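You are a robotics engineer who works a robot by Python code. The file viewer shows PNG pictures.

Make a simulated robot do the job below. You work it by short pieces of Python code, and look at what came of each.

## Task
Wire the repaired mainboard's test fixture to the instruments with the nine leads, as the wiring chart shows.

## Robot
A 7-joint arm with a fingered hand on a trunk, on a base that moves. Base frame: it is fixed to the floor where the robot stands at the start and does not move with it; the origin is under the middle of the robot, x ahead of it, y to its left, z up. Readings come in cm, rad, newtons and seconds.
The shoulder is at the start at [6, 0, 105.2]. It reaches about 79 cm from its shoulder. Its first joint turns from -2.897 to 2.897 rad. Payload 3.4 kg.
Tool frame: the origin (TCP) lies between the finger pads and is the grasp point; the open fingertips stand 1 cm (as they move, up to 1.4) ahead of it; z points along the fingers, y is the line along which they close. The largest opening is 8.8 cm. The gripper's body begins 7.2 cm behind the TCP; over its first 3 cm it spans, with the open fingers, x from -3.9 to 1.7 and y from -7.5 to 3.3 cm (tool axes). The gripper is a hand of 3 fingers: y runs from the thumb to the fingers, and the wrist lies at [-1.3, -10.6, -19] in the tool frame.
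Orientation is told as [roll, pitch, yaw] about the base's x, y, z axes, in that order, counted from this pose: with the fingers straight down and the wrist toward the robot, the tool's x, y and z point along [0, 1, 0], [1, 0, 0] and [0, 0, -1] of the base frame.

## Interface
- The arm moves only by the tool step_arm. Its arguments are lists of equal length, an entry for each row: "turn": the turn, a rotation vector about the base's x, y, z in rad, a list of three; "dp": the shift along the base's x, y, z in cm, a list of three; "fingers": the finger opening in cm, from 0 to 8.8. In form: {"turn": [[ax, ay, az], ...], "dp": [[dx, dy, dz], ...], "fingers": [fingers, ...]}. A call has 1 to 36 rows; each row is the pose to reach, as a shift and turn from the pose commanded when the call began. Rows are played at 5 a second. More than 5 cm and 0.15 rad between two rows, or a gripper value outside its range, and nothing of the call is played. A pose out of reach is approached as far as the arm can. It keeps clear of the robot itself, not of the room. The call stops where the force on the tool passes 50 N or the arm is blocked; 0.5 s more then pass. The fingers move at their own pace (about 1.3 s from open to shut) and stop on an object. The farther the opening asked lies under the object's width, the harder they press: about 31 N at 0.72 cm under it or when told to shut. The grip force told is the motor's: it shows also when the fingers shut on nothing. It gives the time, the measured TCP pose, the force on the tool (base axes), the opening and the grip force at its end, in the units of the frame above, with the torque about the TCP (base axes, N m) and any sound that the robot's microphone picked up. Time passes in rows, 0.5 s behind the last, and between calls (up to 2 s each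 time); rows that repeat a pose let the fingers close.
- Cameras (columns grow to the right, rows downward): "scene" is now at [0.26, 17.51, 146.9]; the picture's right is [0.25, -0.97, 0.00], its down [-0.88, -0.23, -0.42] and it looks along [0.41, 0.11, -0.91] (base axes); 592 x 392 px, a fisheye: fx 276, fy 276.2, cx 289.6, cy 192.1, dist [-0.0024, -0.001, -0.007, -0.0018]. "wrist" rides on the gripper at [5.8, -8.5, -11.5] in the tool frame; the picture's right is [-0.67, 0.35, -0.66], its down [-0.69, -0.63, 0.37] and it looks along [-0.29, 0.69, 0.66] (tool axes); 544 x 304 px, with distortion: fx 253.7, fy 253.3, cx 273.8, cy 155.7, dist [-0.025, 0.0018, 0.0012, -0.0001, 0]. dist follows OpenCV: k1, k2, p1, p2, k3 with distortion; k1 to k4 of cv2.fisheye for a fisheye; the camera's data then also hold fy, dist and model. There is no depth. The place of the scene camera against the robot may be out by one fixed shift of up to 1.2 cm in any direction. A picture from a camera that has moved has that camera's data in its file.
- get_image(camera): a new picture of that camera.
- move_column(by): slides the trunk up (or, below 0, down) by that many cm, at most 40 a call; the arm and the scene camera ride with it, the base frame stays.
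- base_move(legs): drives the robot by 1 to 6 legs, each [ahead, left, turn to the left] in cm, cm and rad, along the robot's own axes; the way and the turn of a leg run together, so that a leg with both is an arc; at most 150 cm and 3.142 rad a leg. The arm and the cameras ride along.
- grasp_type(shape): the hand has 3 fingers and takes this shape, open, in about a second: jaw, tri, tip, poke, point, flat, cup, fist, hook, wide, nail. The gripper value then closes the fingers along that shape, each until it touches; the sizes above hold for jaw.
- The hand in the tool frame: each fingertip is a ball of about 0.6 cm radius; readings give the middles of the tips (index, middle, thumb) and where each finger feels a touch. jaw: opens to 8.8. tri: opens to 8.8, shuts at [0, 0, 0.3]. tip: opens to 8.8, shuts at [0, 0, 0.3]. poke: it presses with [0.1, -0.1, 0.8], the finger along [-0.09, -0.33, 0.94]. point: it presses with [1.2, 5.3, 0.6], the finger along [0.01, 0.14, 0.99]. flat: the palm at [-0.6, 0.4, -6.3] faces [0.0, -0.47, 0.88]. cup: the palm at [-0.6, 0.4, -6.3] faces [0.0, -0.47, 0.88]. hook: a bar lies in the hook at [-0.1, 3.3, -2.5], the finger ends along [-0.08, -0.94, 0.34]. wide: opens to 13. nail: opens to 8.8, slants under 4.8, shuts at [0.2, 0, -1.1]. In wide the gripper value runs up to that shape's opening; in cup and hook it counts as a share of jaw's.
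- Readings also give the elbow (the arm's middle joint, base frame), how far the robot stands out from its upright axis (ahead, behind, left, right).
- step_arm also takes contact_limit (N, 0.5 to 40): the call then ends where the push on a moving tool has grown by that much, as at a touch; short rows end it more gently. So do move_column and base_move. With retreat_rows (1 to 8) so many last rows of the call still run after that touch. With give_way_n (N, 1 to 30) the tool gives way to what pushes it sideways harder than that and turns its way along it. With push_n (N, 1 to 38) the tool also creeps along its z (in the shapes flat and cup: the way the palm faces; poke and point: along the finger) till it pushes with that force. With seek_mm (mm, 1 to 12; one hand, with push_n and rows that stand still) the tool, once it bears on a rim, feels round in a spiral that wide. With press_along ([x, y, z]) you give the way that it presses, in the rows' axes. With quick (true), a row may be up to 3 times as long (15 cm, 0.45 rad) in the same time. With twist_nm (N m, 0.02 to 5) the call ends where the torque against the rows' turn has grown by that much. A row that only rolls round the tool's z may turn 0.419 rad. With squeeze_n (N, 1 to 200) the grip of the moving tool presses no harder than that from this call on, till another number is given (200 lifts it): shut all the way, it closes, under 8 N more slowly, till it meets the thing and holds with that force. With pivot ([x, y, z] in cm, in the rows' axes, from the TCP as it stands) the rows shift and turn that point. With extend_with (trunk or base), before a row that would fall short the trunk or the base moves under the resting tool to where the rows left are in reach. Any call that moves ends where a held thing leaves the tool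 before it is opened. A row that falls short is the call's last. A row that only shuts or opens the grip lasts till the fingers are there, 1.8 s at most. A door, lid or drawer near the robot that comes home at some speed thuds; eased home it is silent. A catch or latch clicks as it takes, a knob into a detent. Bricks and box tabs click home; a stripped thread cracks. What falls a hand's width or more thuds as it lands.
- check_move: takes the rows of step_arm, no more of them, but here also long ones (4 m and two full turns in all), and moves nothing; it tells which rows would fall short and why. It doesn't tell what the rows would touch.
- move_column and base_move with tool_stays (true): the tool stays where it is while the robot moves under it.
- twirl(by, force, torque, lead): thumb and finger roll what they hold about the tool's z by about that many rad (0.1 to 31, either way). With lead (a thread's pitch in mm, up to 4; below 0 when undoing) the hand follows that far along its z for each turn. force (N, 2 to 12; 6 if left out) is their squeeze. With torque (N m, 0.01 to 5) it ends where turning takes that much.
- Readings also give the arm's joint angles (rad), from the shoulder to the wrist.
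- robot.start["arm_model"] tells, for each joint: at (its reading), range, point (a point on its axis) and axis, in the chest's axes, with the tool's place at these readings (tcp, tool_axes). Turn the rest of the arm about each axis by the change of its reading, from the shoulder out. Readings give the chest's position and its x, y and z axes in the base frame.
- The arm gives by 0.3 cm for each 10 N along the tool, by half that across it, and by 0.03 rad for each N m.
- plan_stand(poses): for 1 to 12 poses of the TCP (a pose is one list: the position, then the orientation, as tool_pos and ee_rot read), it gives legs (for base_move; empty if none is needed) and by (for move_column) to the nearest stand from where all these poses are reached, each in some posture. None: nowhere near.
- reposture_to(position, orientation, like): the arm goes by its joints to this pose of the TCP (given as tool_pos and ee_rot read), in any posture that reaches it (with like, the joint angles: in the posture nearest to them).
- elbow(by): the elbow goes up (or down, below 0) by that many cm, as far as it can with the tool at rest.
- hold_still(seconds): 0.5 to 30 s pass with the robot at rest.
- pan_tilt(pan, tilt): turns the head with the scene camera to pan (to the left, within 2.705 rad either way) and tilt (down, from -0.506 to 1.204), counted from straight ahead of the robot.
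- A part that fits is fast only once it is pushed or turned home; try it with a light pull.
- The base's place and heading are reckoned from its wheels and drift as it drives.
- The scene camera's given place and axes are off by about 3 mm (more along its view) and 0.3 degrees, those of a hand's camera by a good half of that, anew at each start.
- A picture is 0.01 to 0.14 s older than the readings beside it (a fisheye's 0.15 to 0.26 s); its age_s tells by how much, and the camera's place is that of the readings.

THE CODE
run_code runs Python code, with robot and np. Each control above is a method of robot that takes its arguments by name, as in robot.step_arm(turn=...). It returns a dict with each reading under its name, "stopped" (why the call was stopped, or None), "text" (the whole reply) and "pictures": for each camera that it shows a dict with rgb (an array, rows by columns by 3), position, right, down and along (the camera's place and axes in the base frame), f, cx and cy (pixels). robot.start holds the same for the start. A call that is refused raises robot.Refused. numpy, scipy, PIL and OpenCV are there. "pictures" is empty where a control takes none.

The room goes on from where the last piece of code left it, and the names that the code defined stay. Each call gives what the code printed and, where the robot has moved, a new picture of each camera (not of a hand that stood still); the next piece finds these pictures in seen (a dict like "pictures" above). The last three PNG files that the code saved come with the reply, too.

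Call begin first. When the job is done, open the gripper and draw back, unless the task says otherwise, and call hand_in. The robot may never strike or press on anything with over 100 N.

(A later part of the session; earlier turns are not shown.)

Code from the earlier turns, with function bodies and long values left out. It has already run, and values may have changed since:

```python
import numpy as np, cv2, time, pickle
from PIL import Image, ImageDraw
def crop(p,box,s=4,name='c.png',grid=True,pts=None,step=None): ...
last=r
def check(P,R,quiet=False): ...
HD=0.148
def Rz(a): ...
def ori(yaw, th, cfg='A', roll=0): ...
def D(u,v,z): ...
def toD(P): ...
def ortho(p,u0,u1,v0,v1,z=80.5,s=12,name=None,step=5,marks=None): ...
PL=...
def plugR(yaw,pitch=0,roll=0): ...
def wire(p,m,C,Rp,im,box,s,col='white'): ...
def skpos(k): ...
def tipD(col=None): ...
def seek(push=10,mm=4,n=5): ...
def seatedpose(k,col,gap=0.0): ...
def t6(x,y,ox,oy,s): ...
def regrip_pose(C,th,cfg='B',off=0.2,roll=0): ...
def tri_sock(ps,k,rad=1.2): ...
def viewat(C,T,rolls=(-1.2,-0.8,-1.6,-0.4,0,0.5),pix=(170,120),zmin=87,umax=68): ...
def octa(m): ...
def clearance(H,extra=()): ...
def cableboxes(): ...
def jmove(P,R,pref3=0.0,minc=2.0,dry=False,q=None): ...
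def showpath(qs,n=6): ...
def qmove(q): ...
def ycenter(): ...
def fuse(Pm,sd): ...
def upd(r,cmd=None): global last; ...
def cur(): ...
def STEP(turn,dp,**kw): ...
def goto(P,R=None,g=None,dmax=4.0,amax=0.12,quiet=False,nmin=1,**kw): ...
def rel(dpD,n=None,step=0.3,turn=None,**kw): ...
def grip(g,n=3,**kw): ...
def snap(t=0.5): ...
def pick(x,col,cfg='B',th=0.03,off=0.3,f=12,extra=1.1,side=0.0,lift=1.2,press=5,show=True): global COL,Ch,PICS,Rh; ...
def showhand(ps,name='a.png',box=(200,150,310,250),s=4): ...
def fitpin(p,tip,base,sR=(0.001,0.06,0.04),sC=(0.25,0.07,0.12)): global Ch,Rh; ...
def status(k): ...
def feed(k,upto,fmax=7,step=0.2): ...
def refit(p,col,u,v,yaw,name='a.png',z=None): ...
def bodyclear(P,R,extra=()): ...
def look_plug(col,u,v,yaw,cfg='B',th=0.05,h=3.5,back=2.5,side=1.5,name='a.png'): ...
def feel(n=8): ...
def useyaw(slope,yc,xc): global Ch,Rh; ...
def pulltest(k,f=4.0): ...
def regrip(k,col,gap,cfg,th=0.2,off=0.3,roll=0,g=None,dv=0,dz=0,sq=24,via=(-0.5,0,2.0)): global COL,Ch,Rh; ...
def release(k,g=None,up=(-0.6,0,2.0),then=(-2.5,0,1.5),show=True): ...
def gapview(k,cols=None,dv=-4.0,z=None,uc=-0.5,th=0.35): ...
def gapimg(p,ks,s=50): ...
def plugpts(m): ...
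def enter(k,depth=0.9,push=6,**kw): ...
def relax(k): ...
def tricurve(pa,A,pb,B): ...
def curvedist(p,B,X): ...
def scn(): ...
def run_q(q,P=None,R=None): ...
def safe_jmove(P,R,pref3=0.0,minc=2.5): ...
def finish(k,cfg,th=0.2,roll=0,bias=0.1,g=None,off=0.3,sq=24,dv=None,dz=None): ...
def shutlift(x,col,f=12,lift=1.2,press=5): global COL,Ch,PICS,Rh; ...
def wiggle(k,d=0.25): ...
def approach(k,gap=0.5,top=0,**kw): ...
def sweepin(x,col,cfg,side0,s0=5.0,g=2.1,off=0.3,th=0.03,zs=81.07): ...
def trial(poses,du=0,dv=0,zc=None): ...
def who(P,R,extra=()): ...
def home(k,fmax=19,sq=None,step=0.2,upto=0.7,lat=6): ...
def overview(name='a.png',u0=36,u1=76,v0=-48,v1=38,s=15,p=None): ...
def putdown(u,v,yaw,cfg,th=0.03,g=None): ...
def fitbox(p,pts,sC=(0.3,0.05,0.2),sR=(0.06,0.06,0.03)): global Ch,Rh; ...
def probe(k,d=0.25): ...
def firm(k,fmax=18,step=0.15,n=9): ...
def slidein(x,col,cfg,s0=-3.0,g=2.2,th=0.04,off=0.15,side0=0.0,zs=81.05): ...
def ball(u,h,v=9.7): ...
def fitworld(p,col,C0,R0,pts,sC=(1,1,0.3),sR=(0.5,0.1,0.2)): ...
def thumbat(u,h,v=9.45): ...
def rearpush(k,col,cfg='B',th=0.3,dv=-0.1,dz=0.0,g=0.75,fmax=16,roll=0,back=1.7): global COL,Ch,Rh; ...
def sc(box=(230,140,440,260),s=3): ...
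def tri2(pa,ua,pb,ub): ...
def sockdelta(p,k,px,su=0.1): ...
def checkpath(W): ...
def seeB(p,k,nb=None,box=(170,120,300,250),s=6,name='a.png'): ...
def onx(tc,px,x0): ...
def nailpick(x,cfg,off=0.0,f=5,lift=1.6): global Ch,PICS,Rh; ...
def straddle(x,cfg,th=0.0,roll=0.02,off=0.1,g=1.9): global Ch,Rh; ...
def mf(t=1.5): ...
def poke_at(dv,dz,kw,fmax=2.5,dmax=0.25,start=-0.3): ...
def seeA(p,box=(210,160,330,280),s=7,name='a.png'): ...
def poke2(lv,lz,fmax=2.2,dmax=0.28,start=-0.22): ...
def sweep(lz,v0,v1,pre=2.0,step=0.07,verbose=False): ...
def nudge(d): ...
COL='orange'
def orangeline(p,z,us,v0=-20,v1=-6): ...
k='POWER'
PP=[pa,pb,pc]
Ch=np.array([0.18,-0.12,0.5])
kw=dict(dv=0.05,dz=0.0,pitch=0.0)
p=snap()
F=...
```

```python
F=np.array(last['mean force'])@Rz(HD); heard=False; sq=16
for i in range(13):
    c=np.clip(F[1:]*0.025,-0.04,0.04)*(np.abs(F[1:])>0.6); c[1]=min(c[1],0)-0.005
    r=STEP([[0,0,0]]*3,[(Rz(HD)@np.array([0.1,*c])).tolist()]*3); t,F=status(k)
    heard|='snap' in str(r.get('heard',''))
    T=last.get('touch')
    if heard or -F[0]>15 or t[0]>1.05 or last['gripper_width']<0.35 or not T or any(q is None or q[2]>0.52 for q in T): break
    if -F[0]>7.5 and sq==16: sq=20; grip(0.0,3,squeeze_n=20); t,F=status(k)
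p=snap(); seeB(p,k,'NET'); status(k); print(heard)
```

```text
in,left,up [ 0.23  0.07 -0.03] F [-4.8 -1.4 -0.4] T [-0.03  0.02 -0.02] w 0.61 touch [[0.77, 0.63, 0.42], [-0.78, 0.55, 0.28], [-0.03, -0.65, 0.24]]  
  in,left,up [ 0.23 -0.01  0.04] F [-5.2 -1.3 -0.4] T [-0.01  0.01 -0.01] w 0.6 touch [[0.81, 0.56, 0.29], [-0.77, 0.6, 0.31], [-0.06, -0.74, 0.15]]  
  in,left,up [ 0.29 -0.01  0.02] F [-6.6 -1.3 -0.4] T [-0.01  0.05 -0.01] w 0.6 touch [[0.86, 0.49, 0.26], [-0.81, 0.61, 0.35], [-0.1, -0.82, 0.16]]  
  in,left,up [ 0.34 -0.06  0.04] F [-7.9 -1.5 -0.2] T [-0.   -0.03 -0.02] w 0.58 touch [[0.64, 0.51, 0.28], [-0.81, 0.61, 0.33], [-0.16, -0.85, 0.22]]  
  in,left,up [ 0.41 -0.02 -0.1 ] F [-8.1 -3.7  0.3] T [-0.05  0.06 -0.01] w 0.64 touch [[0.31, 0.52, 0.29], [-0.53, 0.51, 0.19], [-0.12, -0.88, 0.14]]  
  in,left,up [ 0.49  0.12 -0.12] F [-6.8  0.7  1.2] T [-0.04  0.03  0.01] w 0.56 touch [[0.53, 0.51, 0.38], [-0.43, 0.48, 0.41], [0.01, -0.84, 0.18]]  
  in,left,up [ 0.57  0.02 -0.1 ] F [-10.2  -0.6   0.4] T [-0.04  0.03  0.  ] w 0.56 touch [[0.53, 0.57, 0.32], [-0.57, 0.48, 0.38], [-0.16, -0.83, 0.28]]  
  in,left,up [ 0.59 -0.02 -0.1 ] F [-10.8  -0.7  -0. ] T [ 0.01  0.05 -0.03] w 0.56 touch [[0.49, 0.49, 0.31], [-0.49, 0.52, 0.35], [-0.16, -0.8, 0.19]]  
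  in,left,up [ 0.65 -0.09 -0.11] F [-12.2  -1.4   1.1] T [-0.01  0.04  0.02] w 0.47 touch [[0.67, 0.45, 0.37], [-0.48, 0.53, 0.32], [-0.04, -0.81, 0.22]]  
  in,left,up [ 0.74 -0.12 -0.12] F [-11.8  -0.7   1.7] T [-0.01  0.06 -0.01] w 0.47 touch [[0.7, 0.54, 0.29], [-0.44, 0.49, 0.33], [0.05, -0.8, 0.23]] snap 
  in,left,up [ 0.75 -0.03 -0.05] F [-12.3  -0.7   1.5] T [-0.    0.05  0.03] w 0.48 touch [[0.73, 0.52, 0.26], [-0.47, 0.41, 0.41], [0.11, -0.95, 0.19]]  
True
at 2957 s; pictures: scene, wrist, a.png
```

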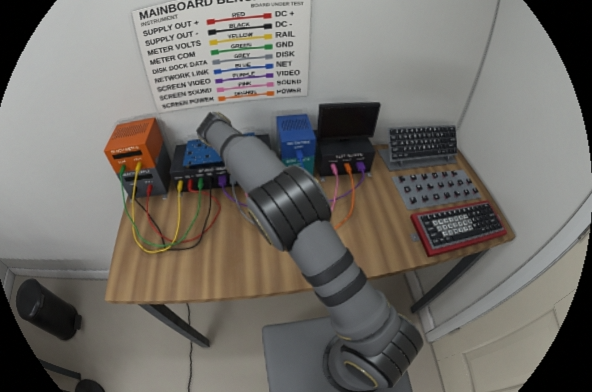

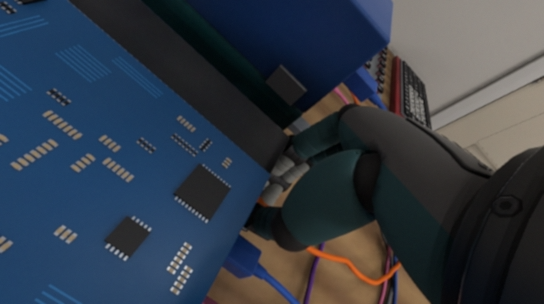

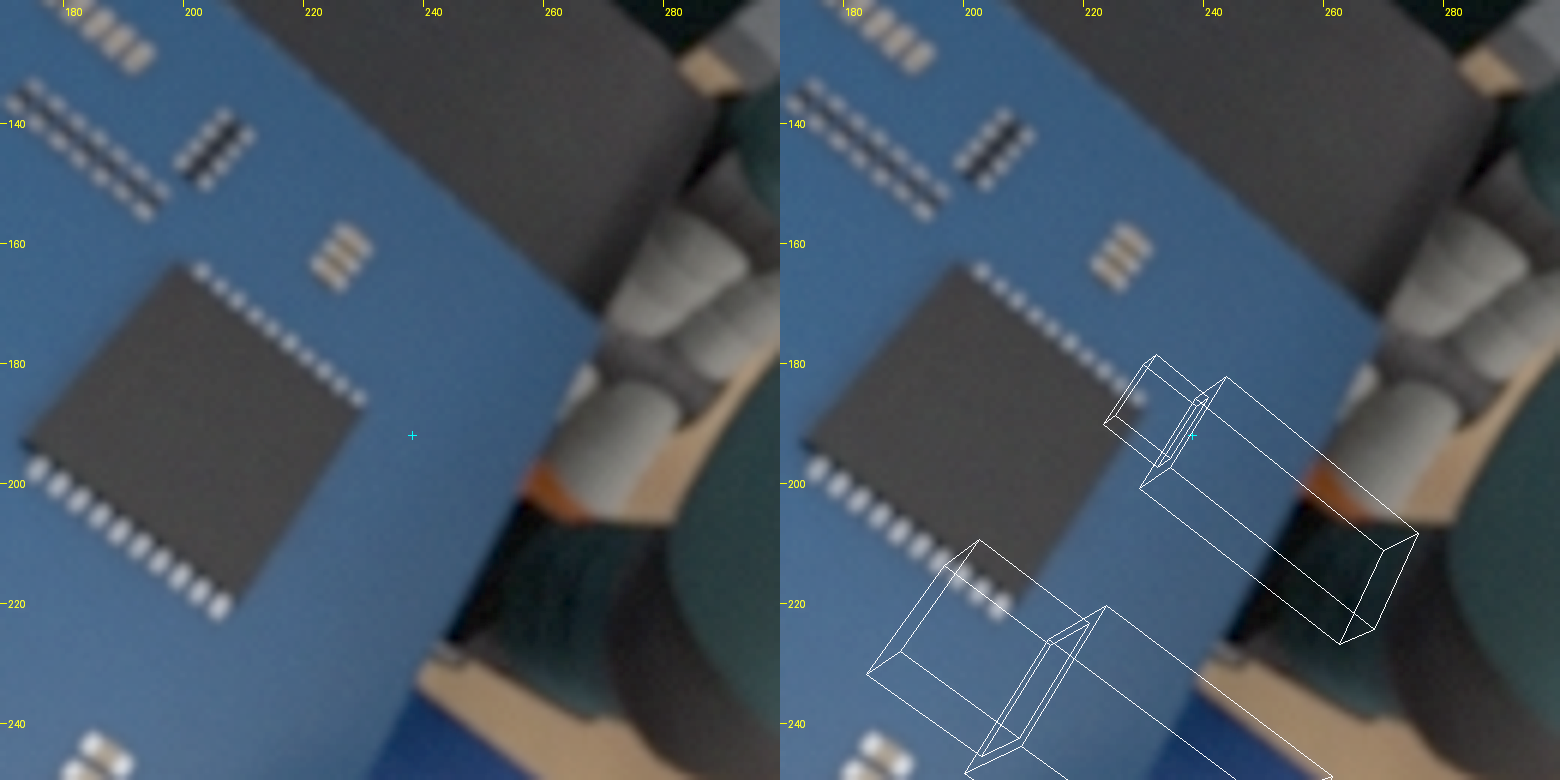

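```python
relax(k); grip(1.7,5); status(k)
C,Rp=seatedpose(k,'orange',0); P,R=regrip_pose(C+Rz(HD)@np.array([0,0.03,-0.05]),0.25,'B',0.3)
goto(P,R,dmax=0.3,amax=0.05,contact_limit=3,quiet=True); snap(); goto(P,R,quiet=True); p0=snap()
grip(0.0,5,squeeze_n=20); snap(); P,R=cur(); Ch=R.T@(C-P); Rh=R.T@Rp; print(Ch); status(k)
firm(k,fmax=13.5,step=0.12,n=6); print('pull'); pulltest(k,3.5); relax(k)
p=release(k,g=1.7,up=(-0.5,0,2.2),then=(-2,0,1.5))
box=(190,150,300,260); im=crop(p0,box,7,None); im2=im.copy(); wire(p0,PL[COL],*seatedpose(k,COL),im2,np.array(box),7); wire(p0,PL['blue'],*seatedpose('NET','blue'),im2,np.array(box),7)
Image.fromarray(np.clip((np.hstack([np.array(im),np.array(im2)])/255.)**0.7*290,0,255).astype(np.uint8)).save('b.png')
```

```text
in,left,up [ 0.52 -0.06 -0.05] F [0.6 1.6 1.5] T [-0.02 -0.02  0.07] w 0.52 touch [[0.79, 0.38, 0.28], [-0.47, 0.44, 0.31], [0.22, -0.89, 0.24]]  
  in,left,up [ 0.56 -0.1  -0.08] F [ 0.1 -0.6  0.5] T [ 0.02 -0.   -0.01] w 2.04 touch [None, None, [0.2, -2.72, -0.29]]  
[ 0.225 -0.056  0.195]
  in,left,up [ 0.68 -0.01  0.  ] F [-1.4 -1.9  0.2] T [ 0.01 -0.   -0.05] w 0.58 touch [[0.89, 0.34, 0.34], [-0.42, 0.32, 0.21], [0.08, -0.92, 0.28]]  
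  in,left,up [ 0.83  0.01 -0.1 ] F [-4.5 -2.7 -0.6] T [-0.01 -0.01 -0.04] w 0.58 touch [[0.8, 0.36, 0.34], [-0.47, 0.47, 0.33], [0.09, -0.88, 0.2]]  
  in,left,up [ 0.88  0.02 -0.15] F [-4.7 -1.  -0.2] T [-0.   -0.03 -0.02] w 0.65 touch [[0.72, 0.51, 0.3], [-0.52, 0.43, 0.3], [0.12, -0.77, 0.19]]  
  in,left,up [ 0.88 -0.06 -0.08] F [-9.  -3.1 -0.6] T [ 0.02  0.05 -0.06] w 0.67 touch [[0.7, 0.53, 0.24], [-0.56, 0.6, 0.3], [0.03, -0.84, 0.23]]  
  in,left,up [ 0.88 -0.08 -0.06] F [-9.  -3.3 -0.4] T [-0.01  0.06 -0.02] w 0.63 touch [[0.65, 0.55, 0.33], [-0.44, 0.51, 0.25], [0.13, -0.79, 0.19]]  
  in,left,up [0.9  0.03 0.04] F [-11.8  -4.3  -1.8] T [-0.    0.06 -0.03] w 0.63 touch [[0.7, 0.52, 0.33], [-0.43, 0.46, 0.27], [-0.04, -0.76, 0.2]]  
  in,left,up [ 0.98 -0.03 -0.04] F [-13.2  -4.7  -1.3] T [-0.03  0.02 -0.02] w 0.63 touch [[0.73, 0.55, 0.29], [-0.53, 0.54, 0.28], [-0.01, -0.77, 0.25]]  
pull
  in,left,up [ 0.57 -0.01  0.01] F [5.5 0.1 0.5] T [-0.01  0.02  0.01] w 0.66 touch [[0.8, 0.45, 0.26], [-0.51, 0.39, 0.32], [0.29, -0.92, 0.19]]  
  in,left,up [ 0.62  0.04 -0.01] F [ 1.8 -1.2  0.5] T [-0.02 -0.01  0.  ] w 0.48 touch [[0.91, 0.47, 0.35], [-0.54, 0.33, 0.32], [0.25, -0.79, 0.15]]  
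  in,left,up [ 0.59 -0.05  0.14] F [ 1.3 -2.6  1.3] T [0.06 0.04 0.01] w 1.85 touch [None, None, [-0.06, -2.65, -0.36]]
at 2981 s; pictures: scene, wrist, a.png, b.png
```

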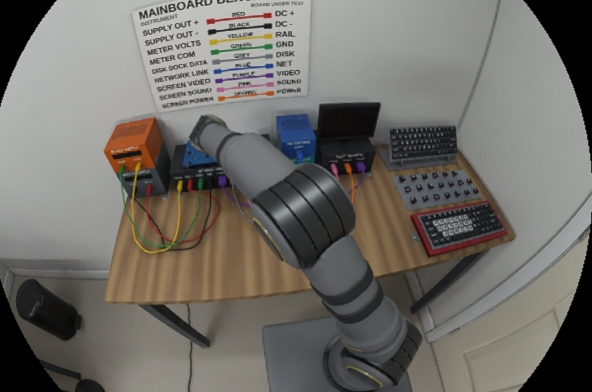

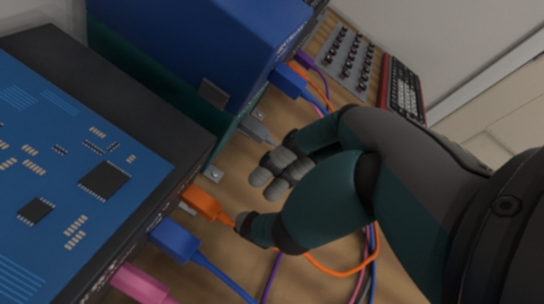

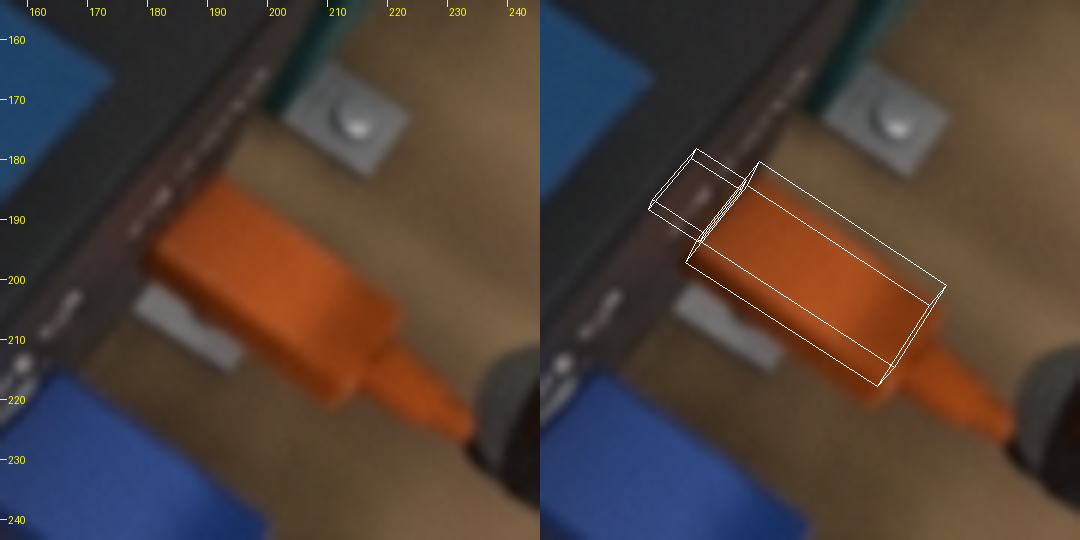

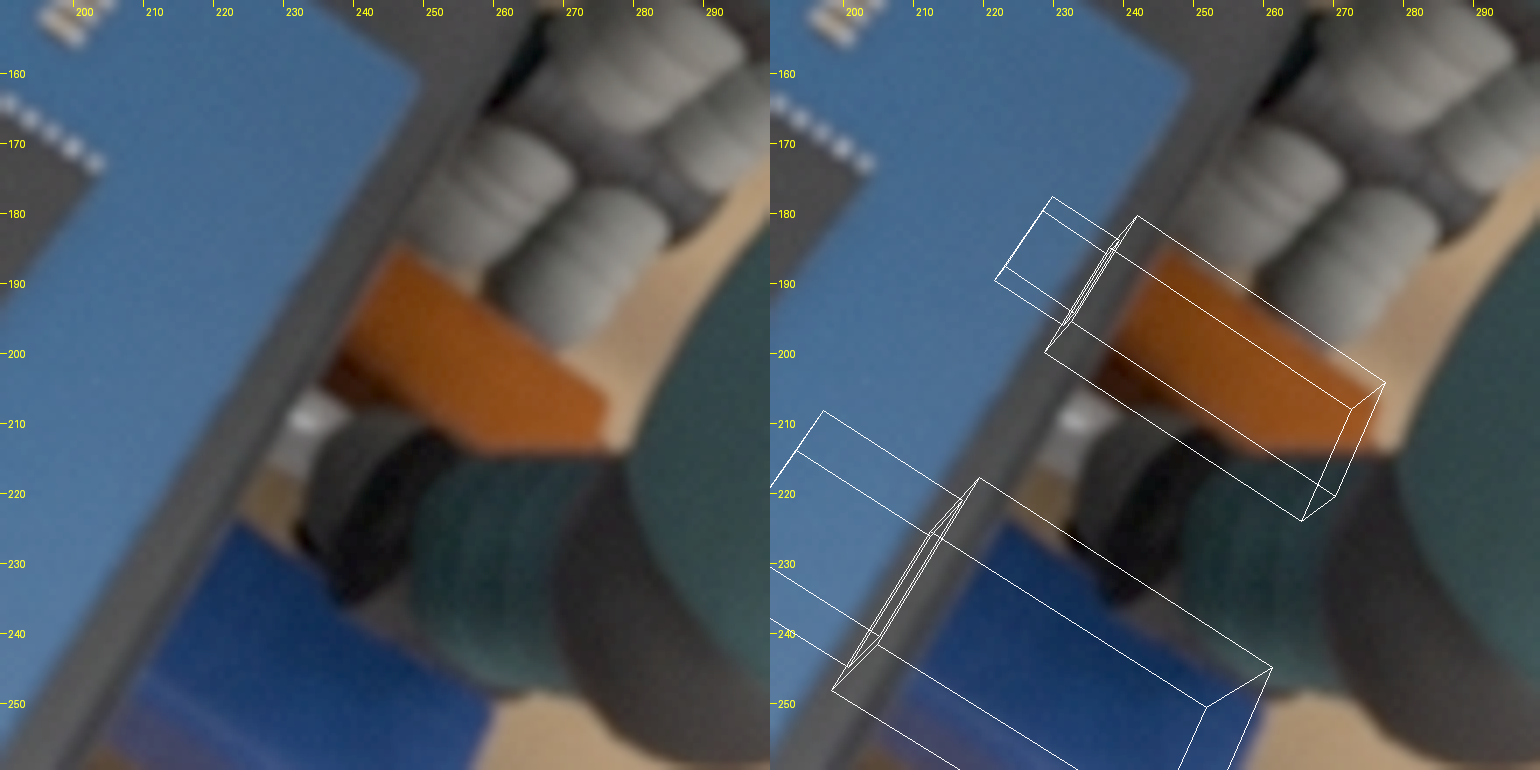

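```python
grip(1.0,3); ims=[]; GP={}
for kk,ks in (('NET',['SOUND','NET','POWER']),('DISK',['VIDEO','DISK','SOUND'])):
    P,R=gapview(kk,dv=-4.5,uc=-0.9); print(toD(P),bodyclear(P,R))
    goto(P,R,dmax=1.5,contact_limit=4); p=snap(); GP[kk]=p; ims.append(gapimg(p,ks,s=90))
Image.fromarray(np.vstack(ims)).save('a.png')
```

```text
[ 69.64  -12.175  89.447] 3.022186984208847
at [ 69.63 -12.19  89.44] q [-0.759, 0.55, -0.349, 1.424, -0.56, 1.271, 2.335] F [1.2 0.4 0. ] w 0.97
[69.682 -6.175 89.447] 5.579946312503082
at [69.47 -6.41 89.09] q [-0.817, 0.667, -0.316, 1.246, -0.532, 1.379, 2.375] F [-1.  -0.8 -0.3] w 0.97
Traceback (most recent call last):
  File "code340", line 5, in <module>
    Image.fromarray(np.vstack(ims)).save('a.png')
                    ~~~~~~~~~^^^^^
ValueError: all the input array dimensions except for the concatenation axis must match exactly, but along dimension 1, the array at index 0 has size 1079 and the array at index 1 has size 1080
at 2987 s; pictures: scene, wrist
```

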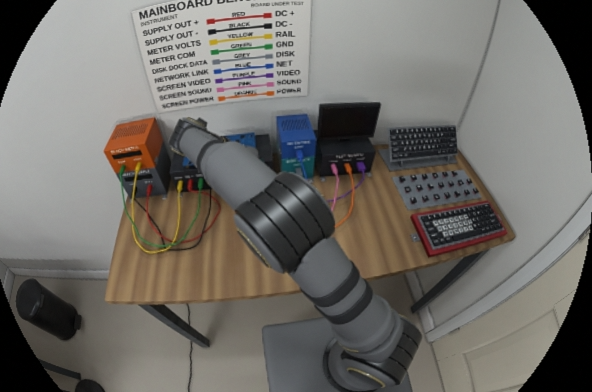

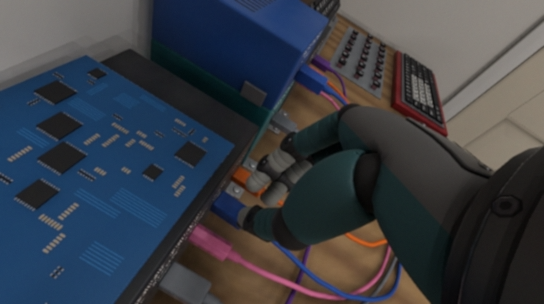

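```python
def vs(ims):
    w=min(i.shape[1] for i in ims); return np.vstack([i[:,:w] for i in ims])
def rowimg(p,v0,v1,z=84.45,s=70,k='NET'):
    u=skpos(k)[0]; a=np.array(ortho(p,u-4.5,u+1.0,v0,v1,z=z,s=s,step=1)); return np.clip((a/255.)**0.7*290,0,255).astype(np.uint8)
Image.fromarray(vs([rowimg(GP['NET'],-13,5),rowimg(GP['DISK'],-13,5)])).save('a.png'); print(toD(GP['NET']['position']),toD(GP['DISK']['position']),skpos('NET'))
```

```text
[ 70.962  -3.779 102.195] [ 70.855   2.06  102.006] [72.05  -7.675 84.447]
at 2987 s; pictures: a.png
```

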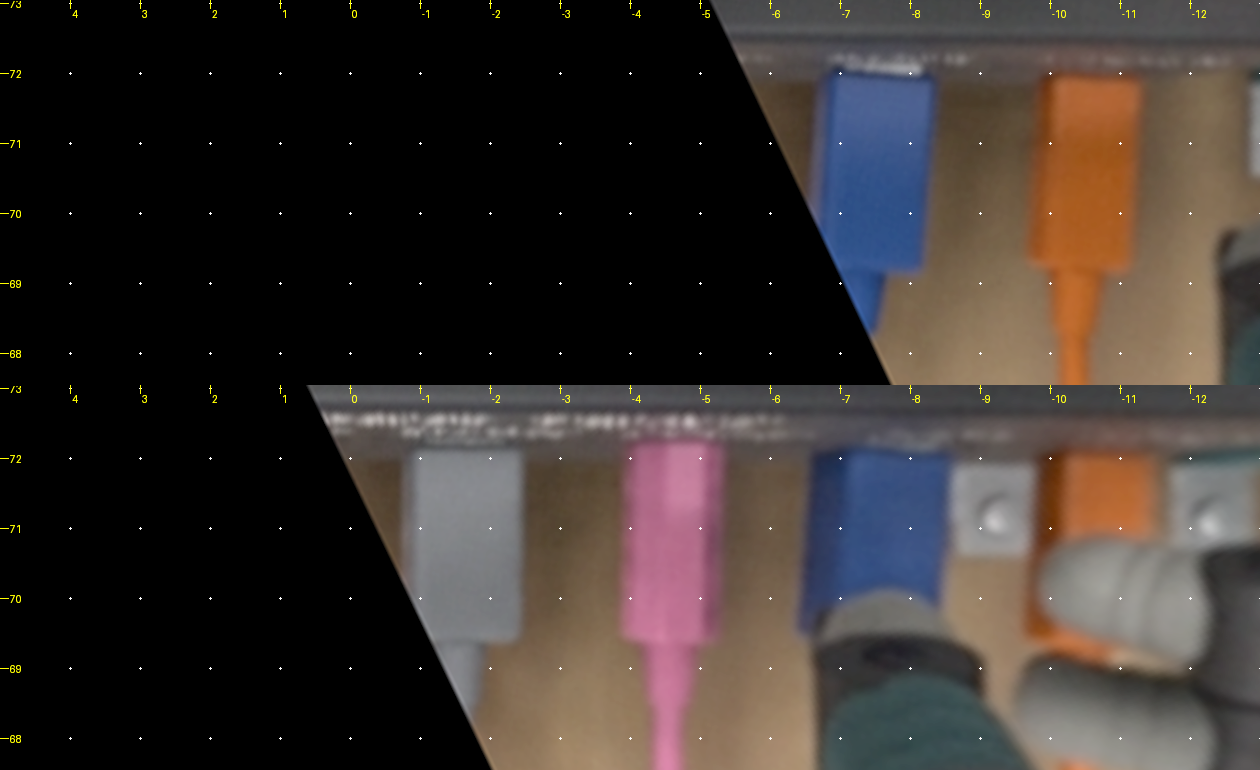

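```python
goto(D(66,-7.7,89.5),ori(0,0.3,'B'),dmax=1.5,contact_limit=4)
pa,pb=rearpush('NET','blue','B',th=0.3,dv=0.12,dz=0.0,g=0.75,fmax=15)
grip(1.1,3); rel([-0.6,0,0],n=2); r=rel([-0.3,0,3],step=0.5,contact_limit=3); print(r['stopped'])
P,R=gapview('NET',dv=-4.5,uc=-0.9); goto(P,R,dmax=1.5,contact_limit=4); p=snap()
Image.fromarray(vs([rowimg(GP['NET'],-13,-5,s=110),rowimg(p,-13,-5,s=110)])).save('a.png')
Image.fromarray(np.hstack([np.array(crop(q,(170,130,310,260),5,None)) for q in (pa,pb)])).save('b.png')
```

```text
at [66.37 -7.64 89.73] q [-0.85, 0.55, -0.319, 1.401, -0.539, 1.393, 2.379] F [ 0.5 -0.1  0.8] w 0.97
clear 3.1
  in,left,up [ 1.35  0.06 -0.02] F [-0.4 -0.4  0. ] T [ 0.04 -0.02  0.01] w 0.75 touch None  stopped in row 2: the held thing left the tool; th
  in,left,up [1.51 0.12 0.  ] F [ 0.2 -0.8 -0.5] T [-0.01  0.   -0.02] w 0.79 touch None  
  in,left,up [1.61 0.14 0.03] F [ 0.8 -0.   0.9] T [ 0.01 -0.    0.  ] w 0.79 touch None  
  in,left,up [1.75 0.14 0.02] F [-1.  -0.1 -0.5] T [-0.01 -0.03 -0.02] w 0.79 touch [[1.07, 0.61, 0.45], None, None]  
  in,left,up [1.87 0.12 0.01] F [-1.3 -0.6 -0.3] T [-0.02  0.05 -0.02] w 0.64 touch [[0.91, 0.58, 0.38], None, [0.11, -0.48, 0.22]]  
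  in,left,up [2.03 0.13 0.  ] F [-2.2  0.   0.2] T [-0.01 -0.03 -0.03] w 0.71 touch [[0.86, 0.47, 0.39], None, [0.0, -0.5, 0.18]]  
  in,left,up [ 2.22  0.12 -0.01] F [-2.5 -0.5 -0.7] T [ 0.    0.02 -0.01] w 0.94 touch [[0.83, 0.47, 0.31], None, [-0.12, -0.62, 0.2]]  
  in,left,up [2.32 0.08 0.06] F [-1.6 -0.9 -0.5] T [-0.01 -0.01 -0.05] w 0.7 touch [[0.73, 0.69, 0.41], None, [-0.1, -0.41, 0.21]]  
  in,left,up [2.48 0.08 0.06] F [-2.8  0.2  0.5] T [-0.01  0.03 -0.04] w 0.63 touch [[0.76, 0.6, 0.44], None, [0.01, -0.53, 0.26]]  
  in,left,up [2.6  0.08 0.06] F [-2.8  0.2 -0.2] T [-0.01 -0.01  0.  ] w 0.58 touch [[0.8, 0.57, 0.37], None, [0.08, -0.72, 0.34]]  
  in,left,up [ 2.65  0.13 -0.01] F [-4.1 -0.6  1.4] T [0.01 0.02 0.02] w 0.52 touch [[0.86, 0.59, 0.42], None, [0.11, -0.76, 0.3]]  
  in,left,up [2.8  0.17 0.03] F [-5.1  0.7  0.1] T [-0.    0.05 -0.01] w 0.51 touch [[0.77, 0.57, 0.46], None, [0.03, -0.9, 0.31]]  
  in,left,up [3.01 0.17 0.03] F [-7.1  0.   0.1] T [-0.02 -0.03  0.  ] w 0.51 touch [[0.82, 0.6, 0.32], None, [-0.13, -0.92, 0.43]]  
  in,left,up [2.67 0.11 0.05] F [-1.6 -0.3  0.4] T [0.02 0.01 0.01] w 0.51 touch [[0.77, 0.64, 0.43], None, [0.12, -0.96, 0.39]]  
no new snap
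None
at [ 69.67 -12.24  89.46] q [-0.77, 0.55, -0.365, 1.429, -0.559, 1.265, 2.332] F [ 0.1 -0.2 -0.2] w 1.1
at 3017 s; pictures: scene, wrist, a.png, b.png
```

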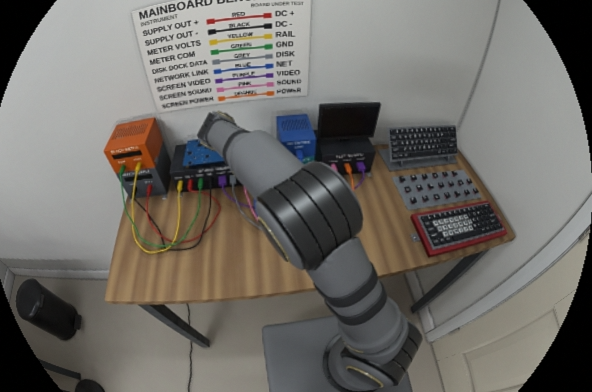

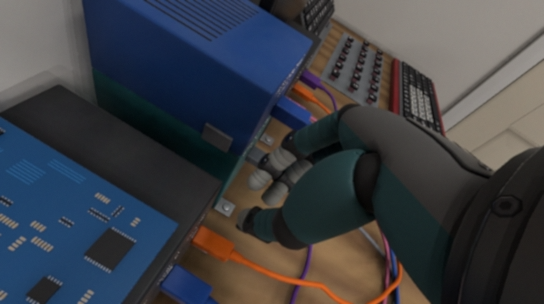

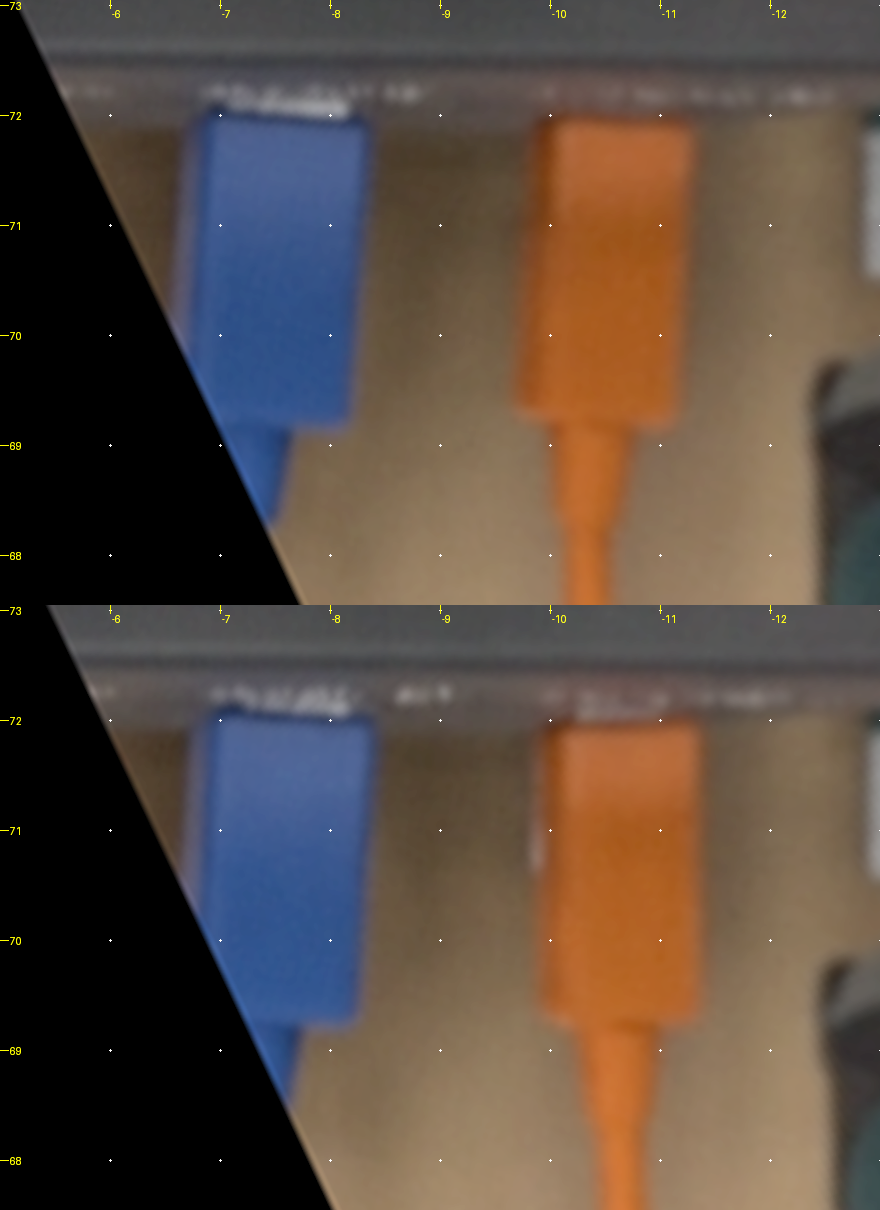

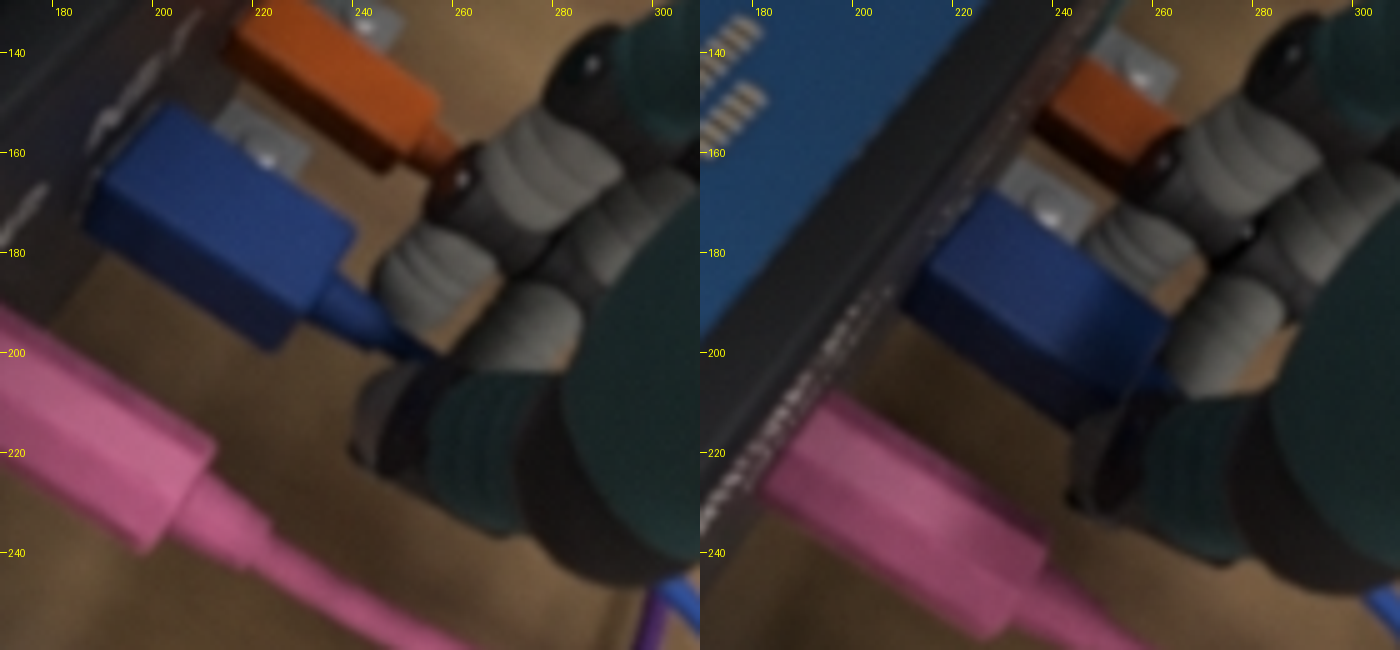

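```python
goto(D(63,-14,97),ori(0,0.35,'B'),dmax=2,contact_limit=4)
P,R=gapview('LINK',dv=-3.5,uc=-1.0,z=96.0); print(toD(P),bodyclear(P,R)); goto(P,R,dmax=1.5,contact_limit=4); GP['LINK']=snap()
goto(D(64,-30,97),R,dmax=2,contact_limit=4,quiet=True)
P,R=gapview('sPOWER',dv=-2.0,uc=-1.0,z=90.5); print(toD(P),bodyclear(P,R),who(P,R)[0]); check(P,R)
Image.fromarray(vs([rowimg(GP['LINK'],-24,-16,z=90.62,s=110,k='LINK')])).save('a.png')
```

```text
at [ 63.09 -13.95  97.14] q [-0.873, 0.218, -0.374, 1.625, -0.649, 1.41, 2.323] F [ 0.6 -0.2  0.6] w 1.1
[ 69.455 -23.205  96.   ] 6.841056712732867
at [ 69.39 -23.2   95.84] q [-0.651, 0.325, -0.461, 1.552, -0.606, 1.201, 2.105] F [-0.   0.4  0.7] w 1.1
[ 69.357 -35.705  90.5  ] 3.1036975981376402 (3.1, 5, [5.8, -8.5, -11.5], [70.9, -27.2, 103.3], 2.0)
every row is in reach
fingertips at the last pose, as now bent (base frame): [[89.1, -21.9, 90.6], [87.7, -22.1, 90.1], [88.1, -19.6, 90.4]]
at 3031 s; pictures: scene, wrist, a.png
```

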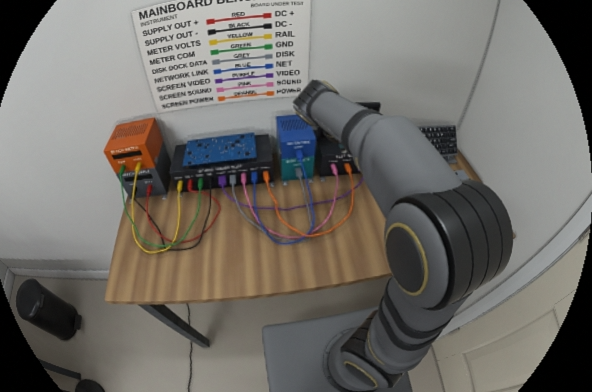

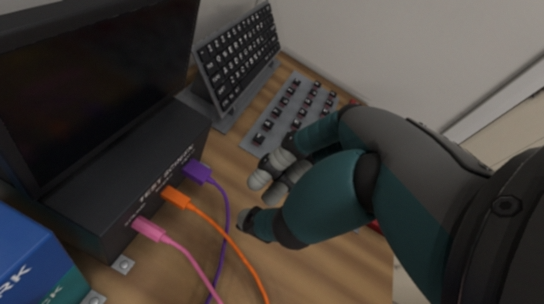

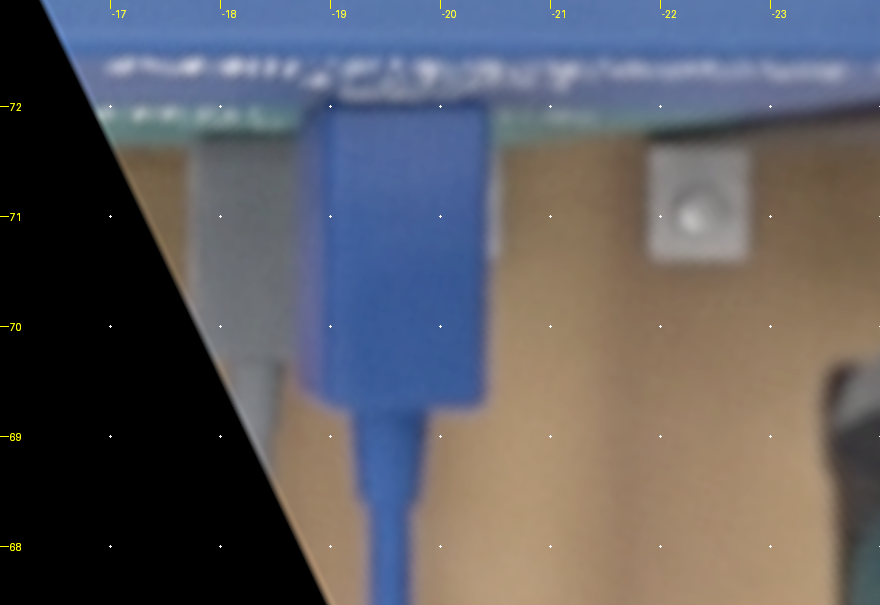

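```python
goto(P,R,dmax=1.5,contact_limit=4); GP['sPOWER']=snap()
P2,R2=gapview('sSOUND',dv=-3.0,uc=-1.0,z=90.5); print(bodyclear(P2,R2),who(P2,R2)[0])
goto(P2,R2,dmax=1.5,contact_limit=4); GP['sSOUND']=snap()
Image.fromarray(vs([rowimg(GP[q],-40,-27.5,s=90,k='sPOWER') for q in ('sPOWER','sSOUND')])).save('a.png')
```

```text
at [ 69.5  -35.69  90.69] q [-0.452, 0.326, -0.559, 1.733, -0.621, 0.857, 1.988] F [-0.6  0.7  0.1] w 1.1
3.2392757601229833 (3.2, 5, [5.8, -8.5, -11.5], [70.9, -24.2, 103.3], 2.0)
at [ 69.41 -32.65  90.44] q [-0.51, 0.333, -0.541, 1.733, -0.632, 0.908, 2.053] F [-0.1  0.1 -0.7] w 1.1
at 3038 s; pictures: scene, wrist, a.png
```

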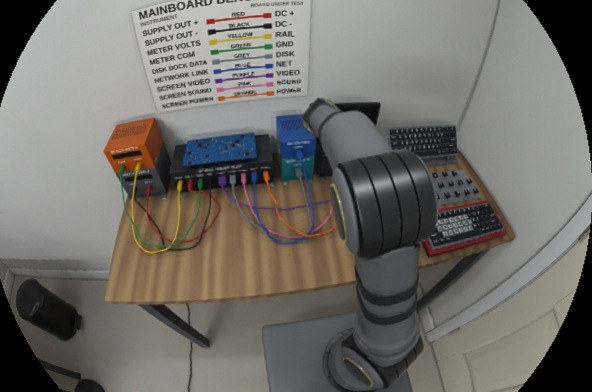

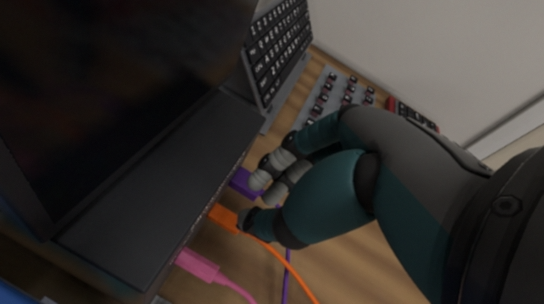

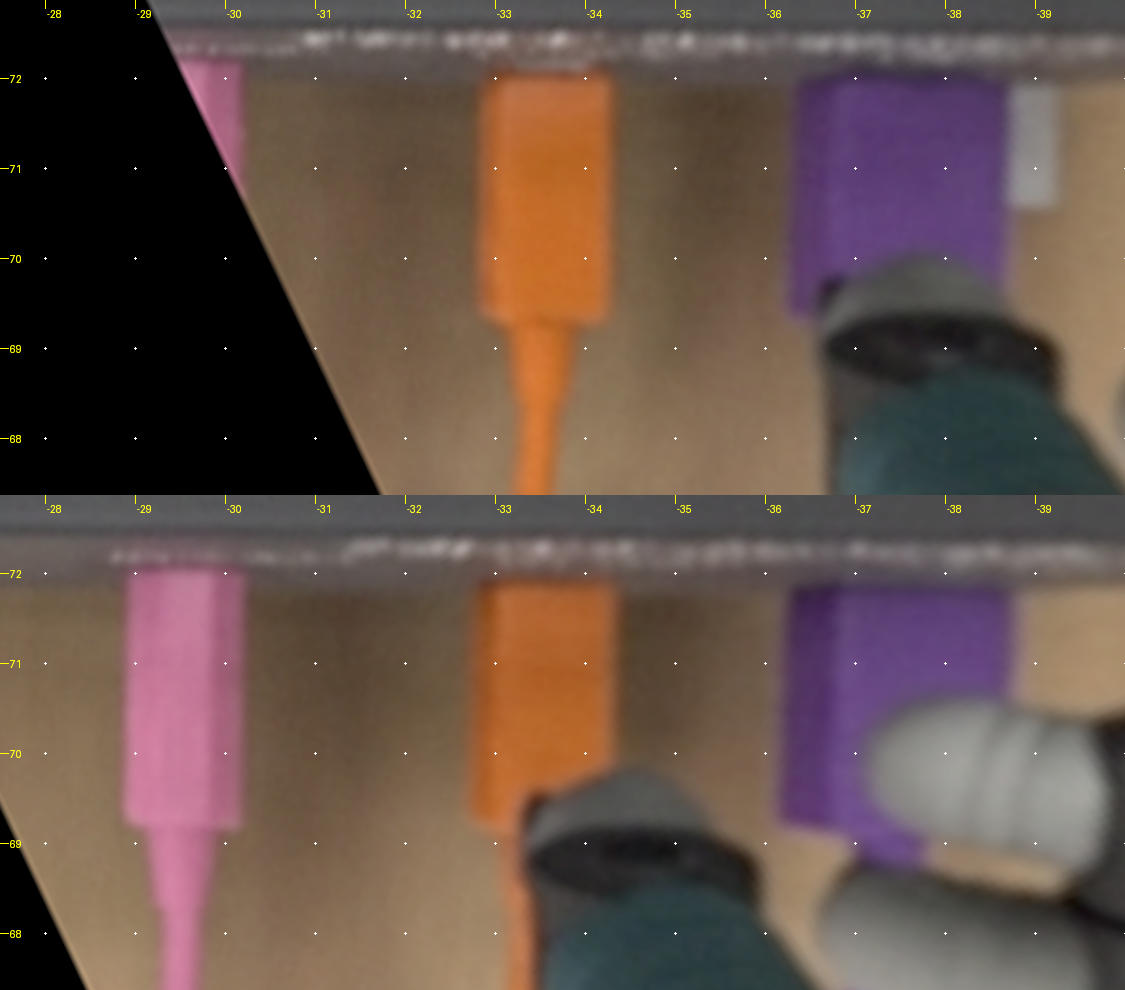

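```python
goto(D(62,-30,98),R2,dmax=2,contact_limit=4,quiet=True)
goto(D(60,-15,97),ori(0.3,0.2,'B'),dmax=3,contact_limit=4); V0=snap()
Pv,Rv=D(57,4,93),ori(0.6,0.3,'B'); check(Pv,Rv); goto(Pv,Rv,dmax=3,contact_limit=4); V1=snap()
Pv,Rv=D(56,15,97),ori(1.1,0.45,'B'); c=check(Pv,Rv)
Image.fromarray(np.vstack([V0['rgb'],V1['rgb']])).resize((1088,1216),Image.BICUBIC).save('a.png')
```

```text
at [ 59.91 -15.18  96.83] q [-0.796, 0.033, -0.281, 1.82, -0.684, 1.323, 2.035] F [-0.1  0.5 -1.1] w 1.1
every row is in reach
fingertips at the last pose, as now bent (base frame): [[71.5, 16.2, 93.1], [70.4, 15.2, 92.7], [69.3, 17.5, 92.9]]
at [57.23  4.25 93.24] q [-1.07, 0.283, -0.148, 1.644, -0.7, 1.271, 2.231] F [-0.2 -0.7 -0.1] w 1.1
every row is in reach
fingertips at the last pose, as now bent (base frame): [[68.7, 27.4, 96.9], [68.3, 26.2, 96.3], [66.2, 27.6, 96.6]]
at 3059 s; pictures: scene, wrist, a.png
```

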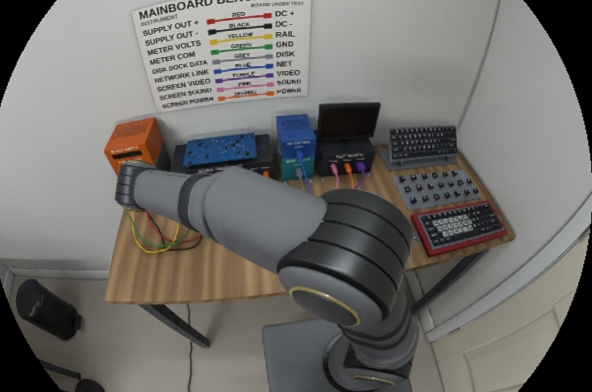

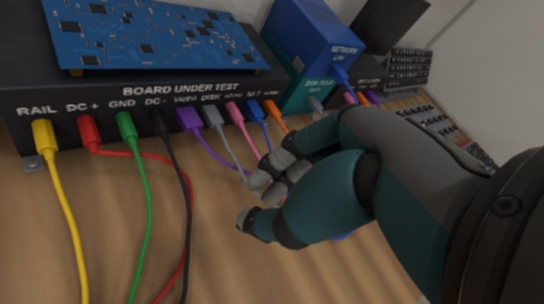

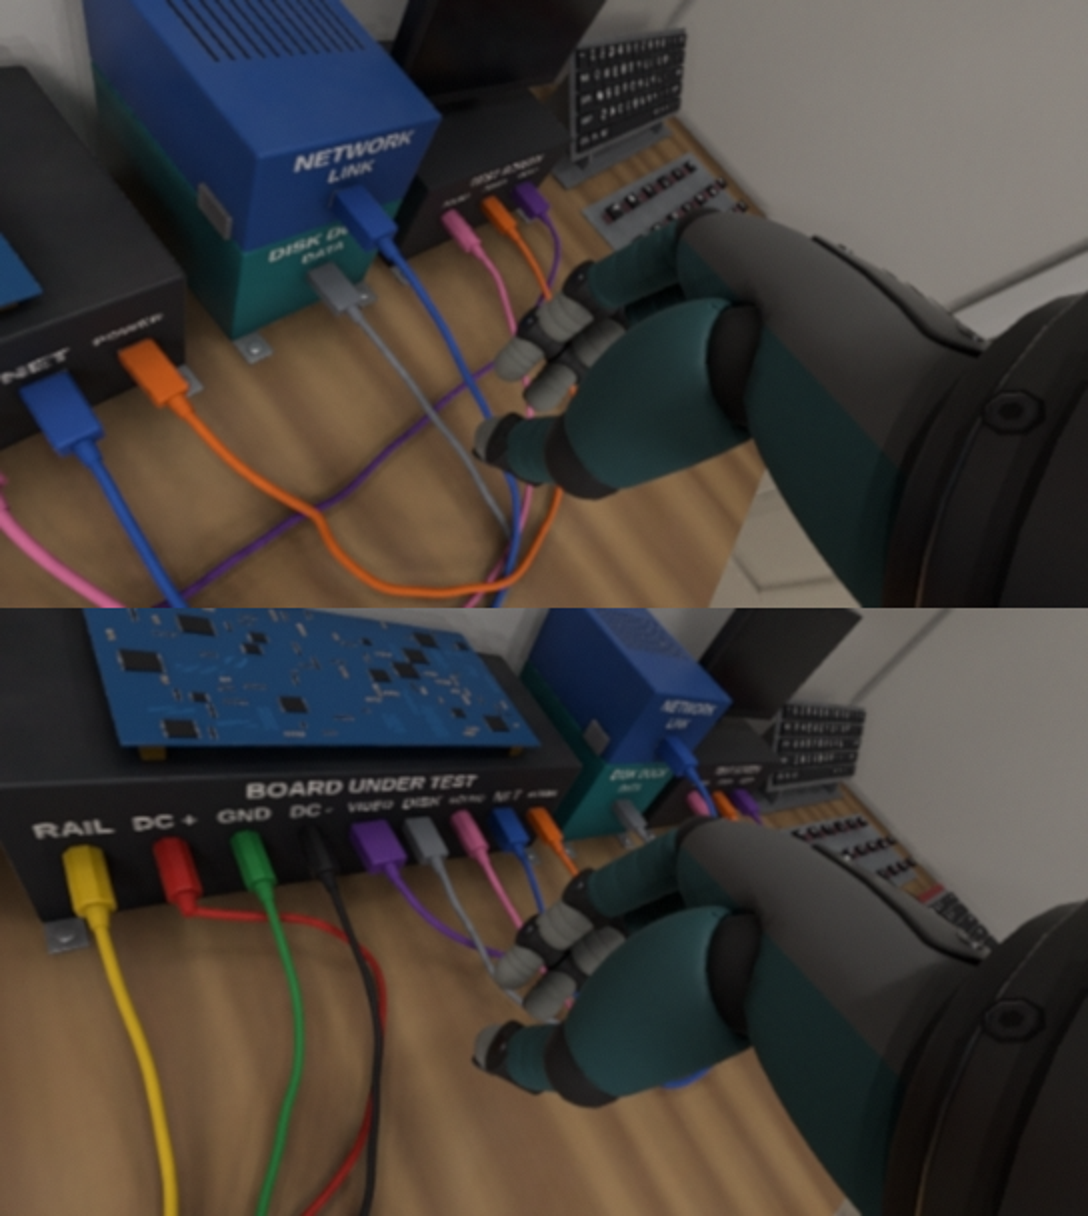

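```python
print(bodyclear(Pv,Rv)); goto(Pv,Rv,dmax=3,contact_limit=4); V2=snap()
Image.fromarray(V2['rgb']).resize((1360,760),Image.BICUBIC).save('a.png')
im=Image.fromarray(V1['rgb']).crop((0,70,310,190)).resize((1550,600),Image.BICUBIC); im.save('b.png')
```

```text
15.603994777959752
at [55.86 15.06 97.  ] q [-1.094, 0.271, -0.056, 1.576, -0.761, 0.969, 2.009] F [-0.4  1.2 -0.1] w 1.1
at 3065 s; pictures: scene, wrist, a.png, b.png
```

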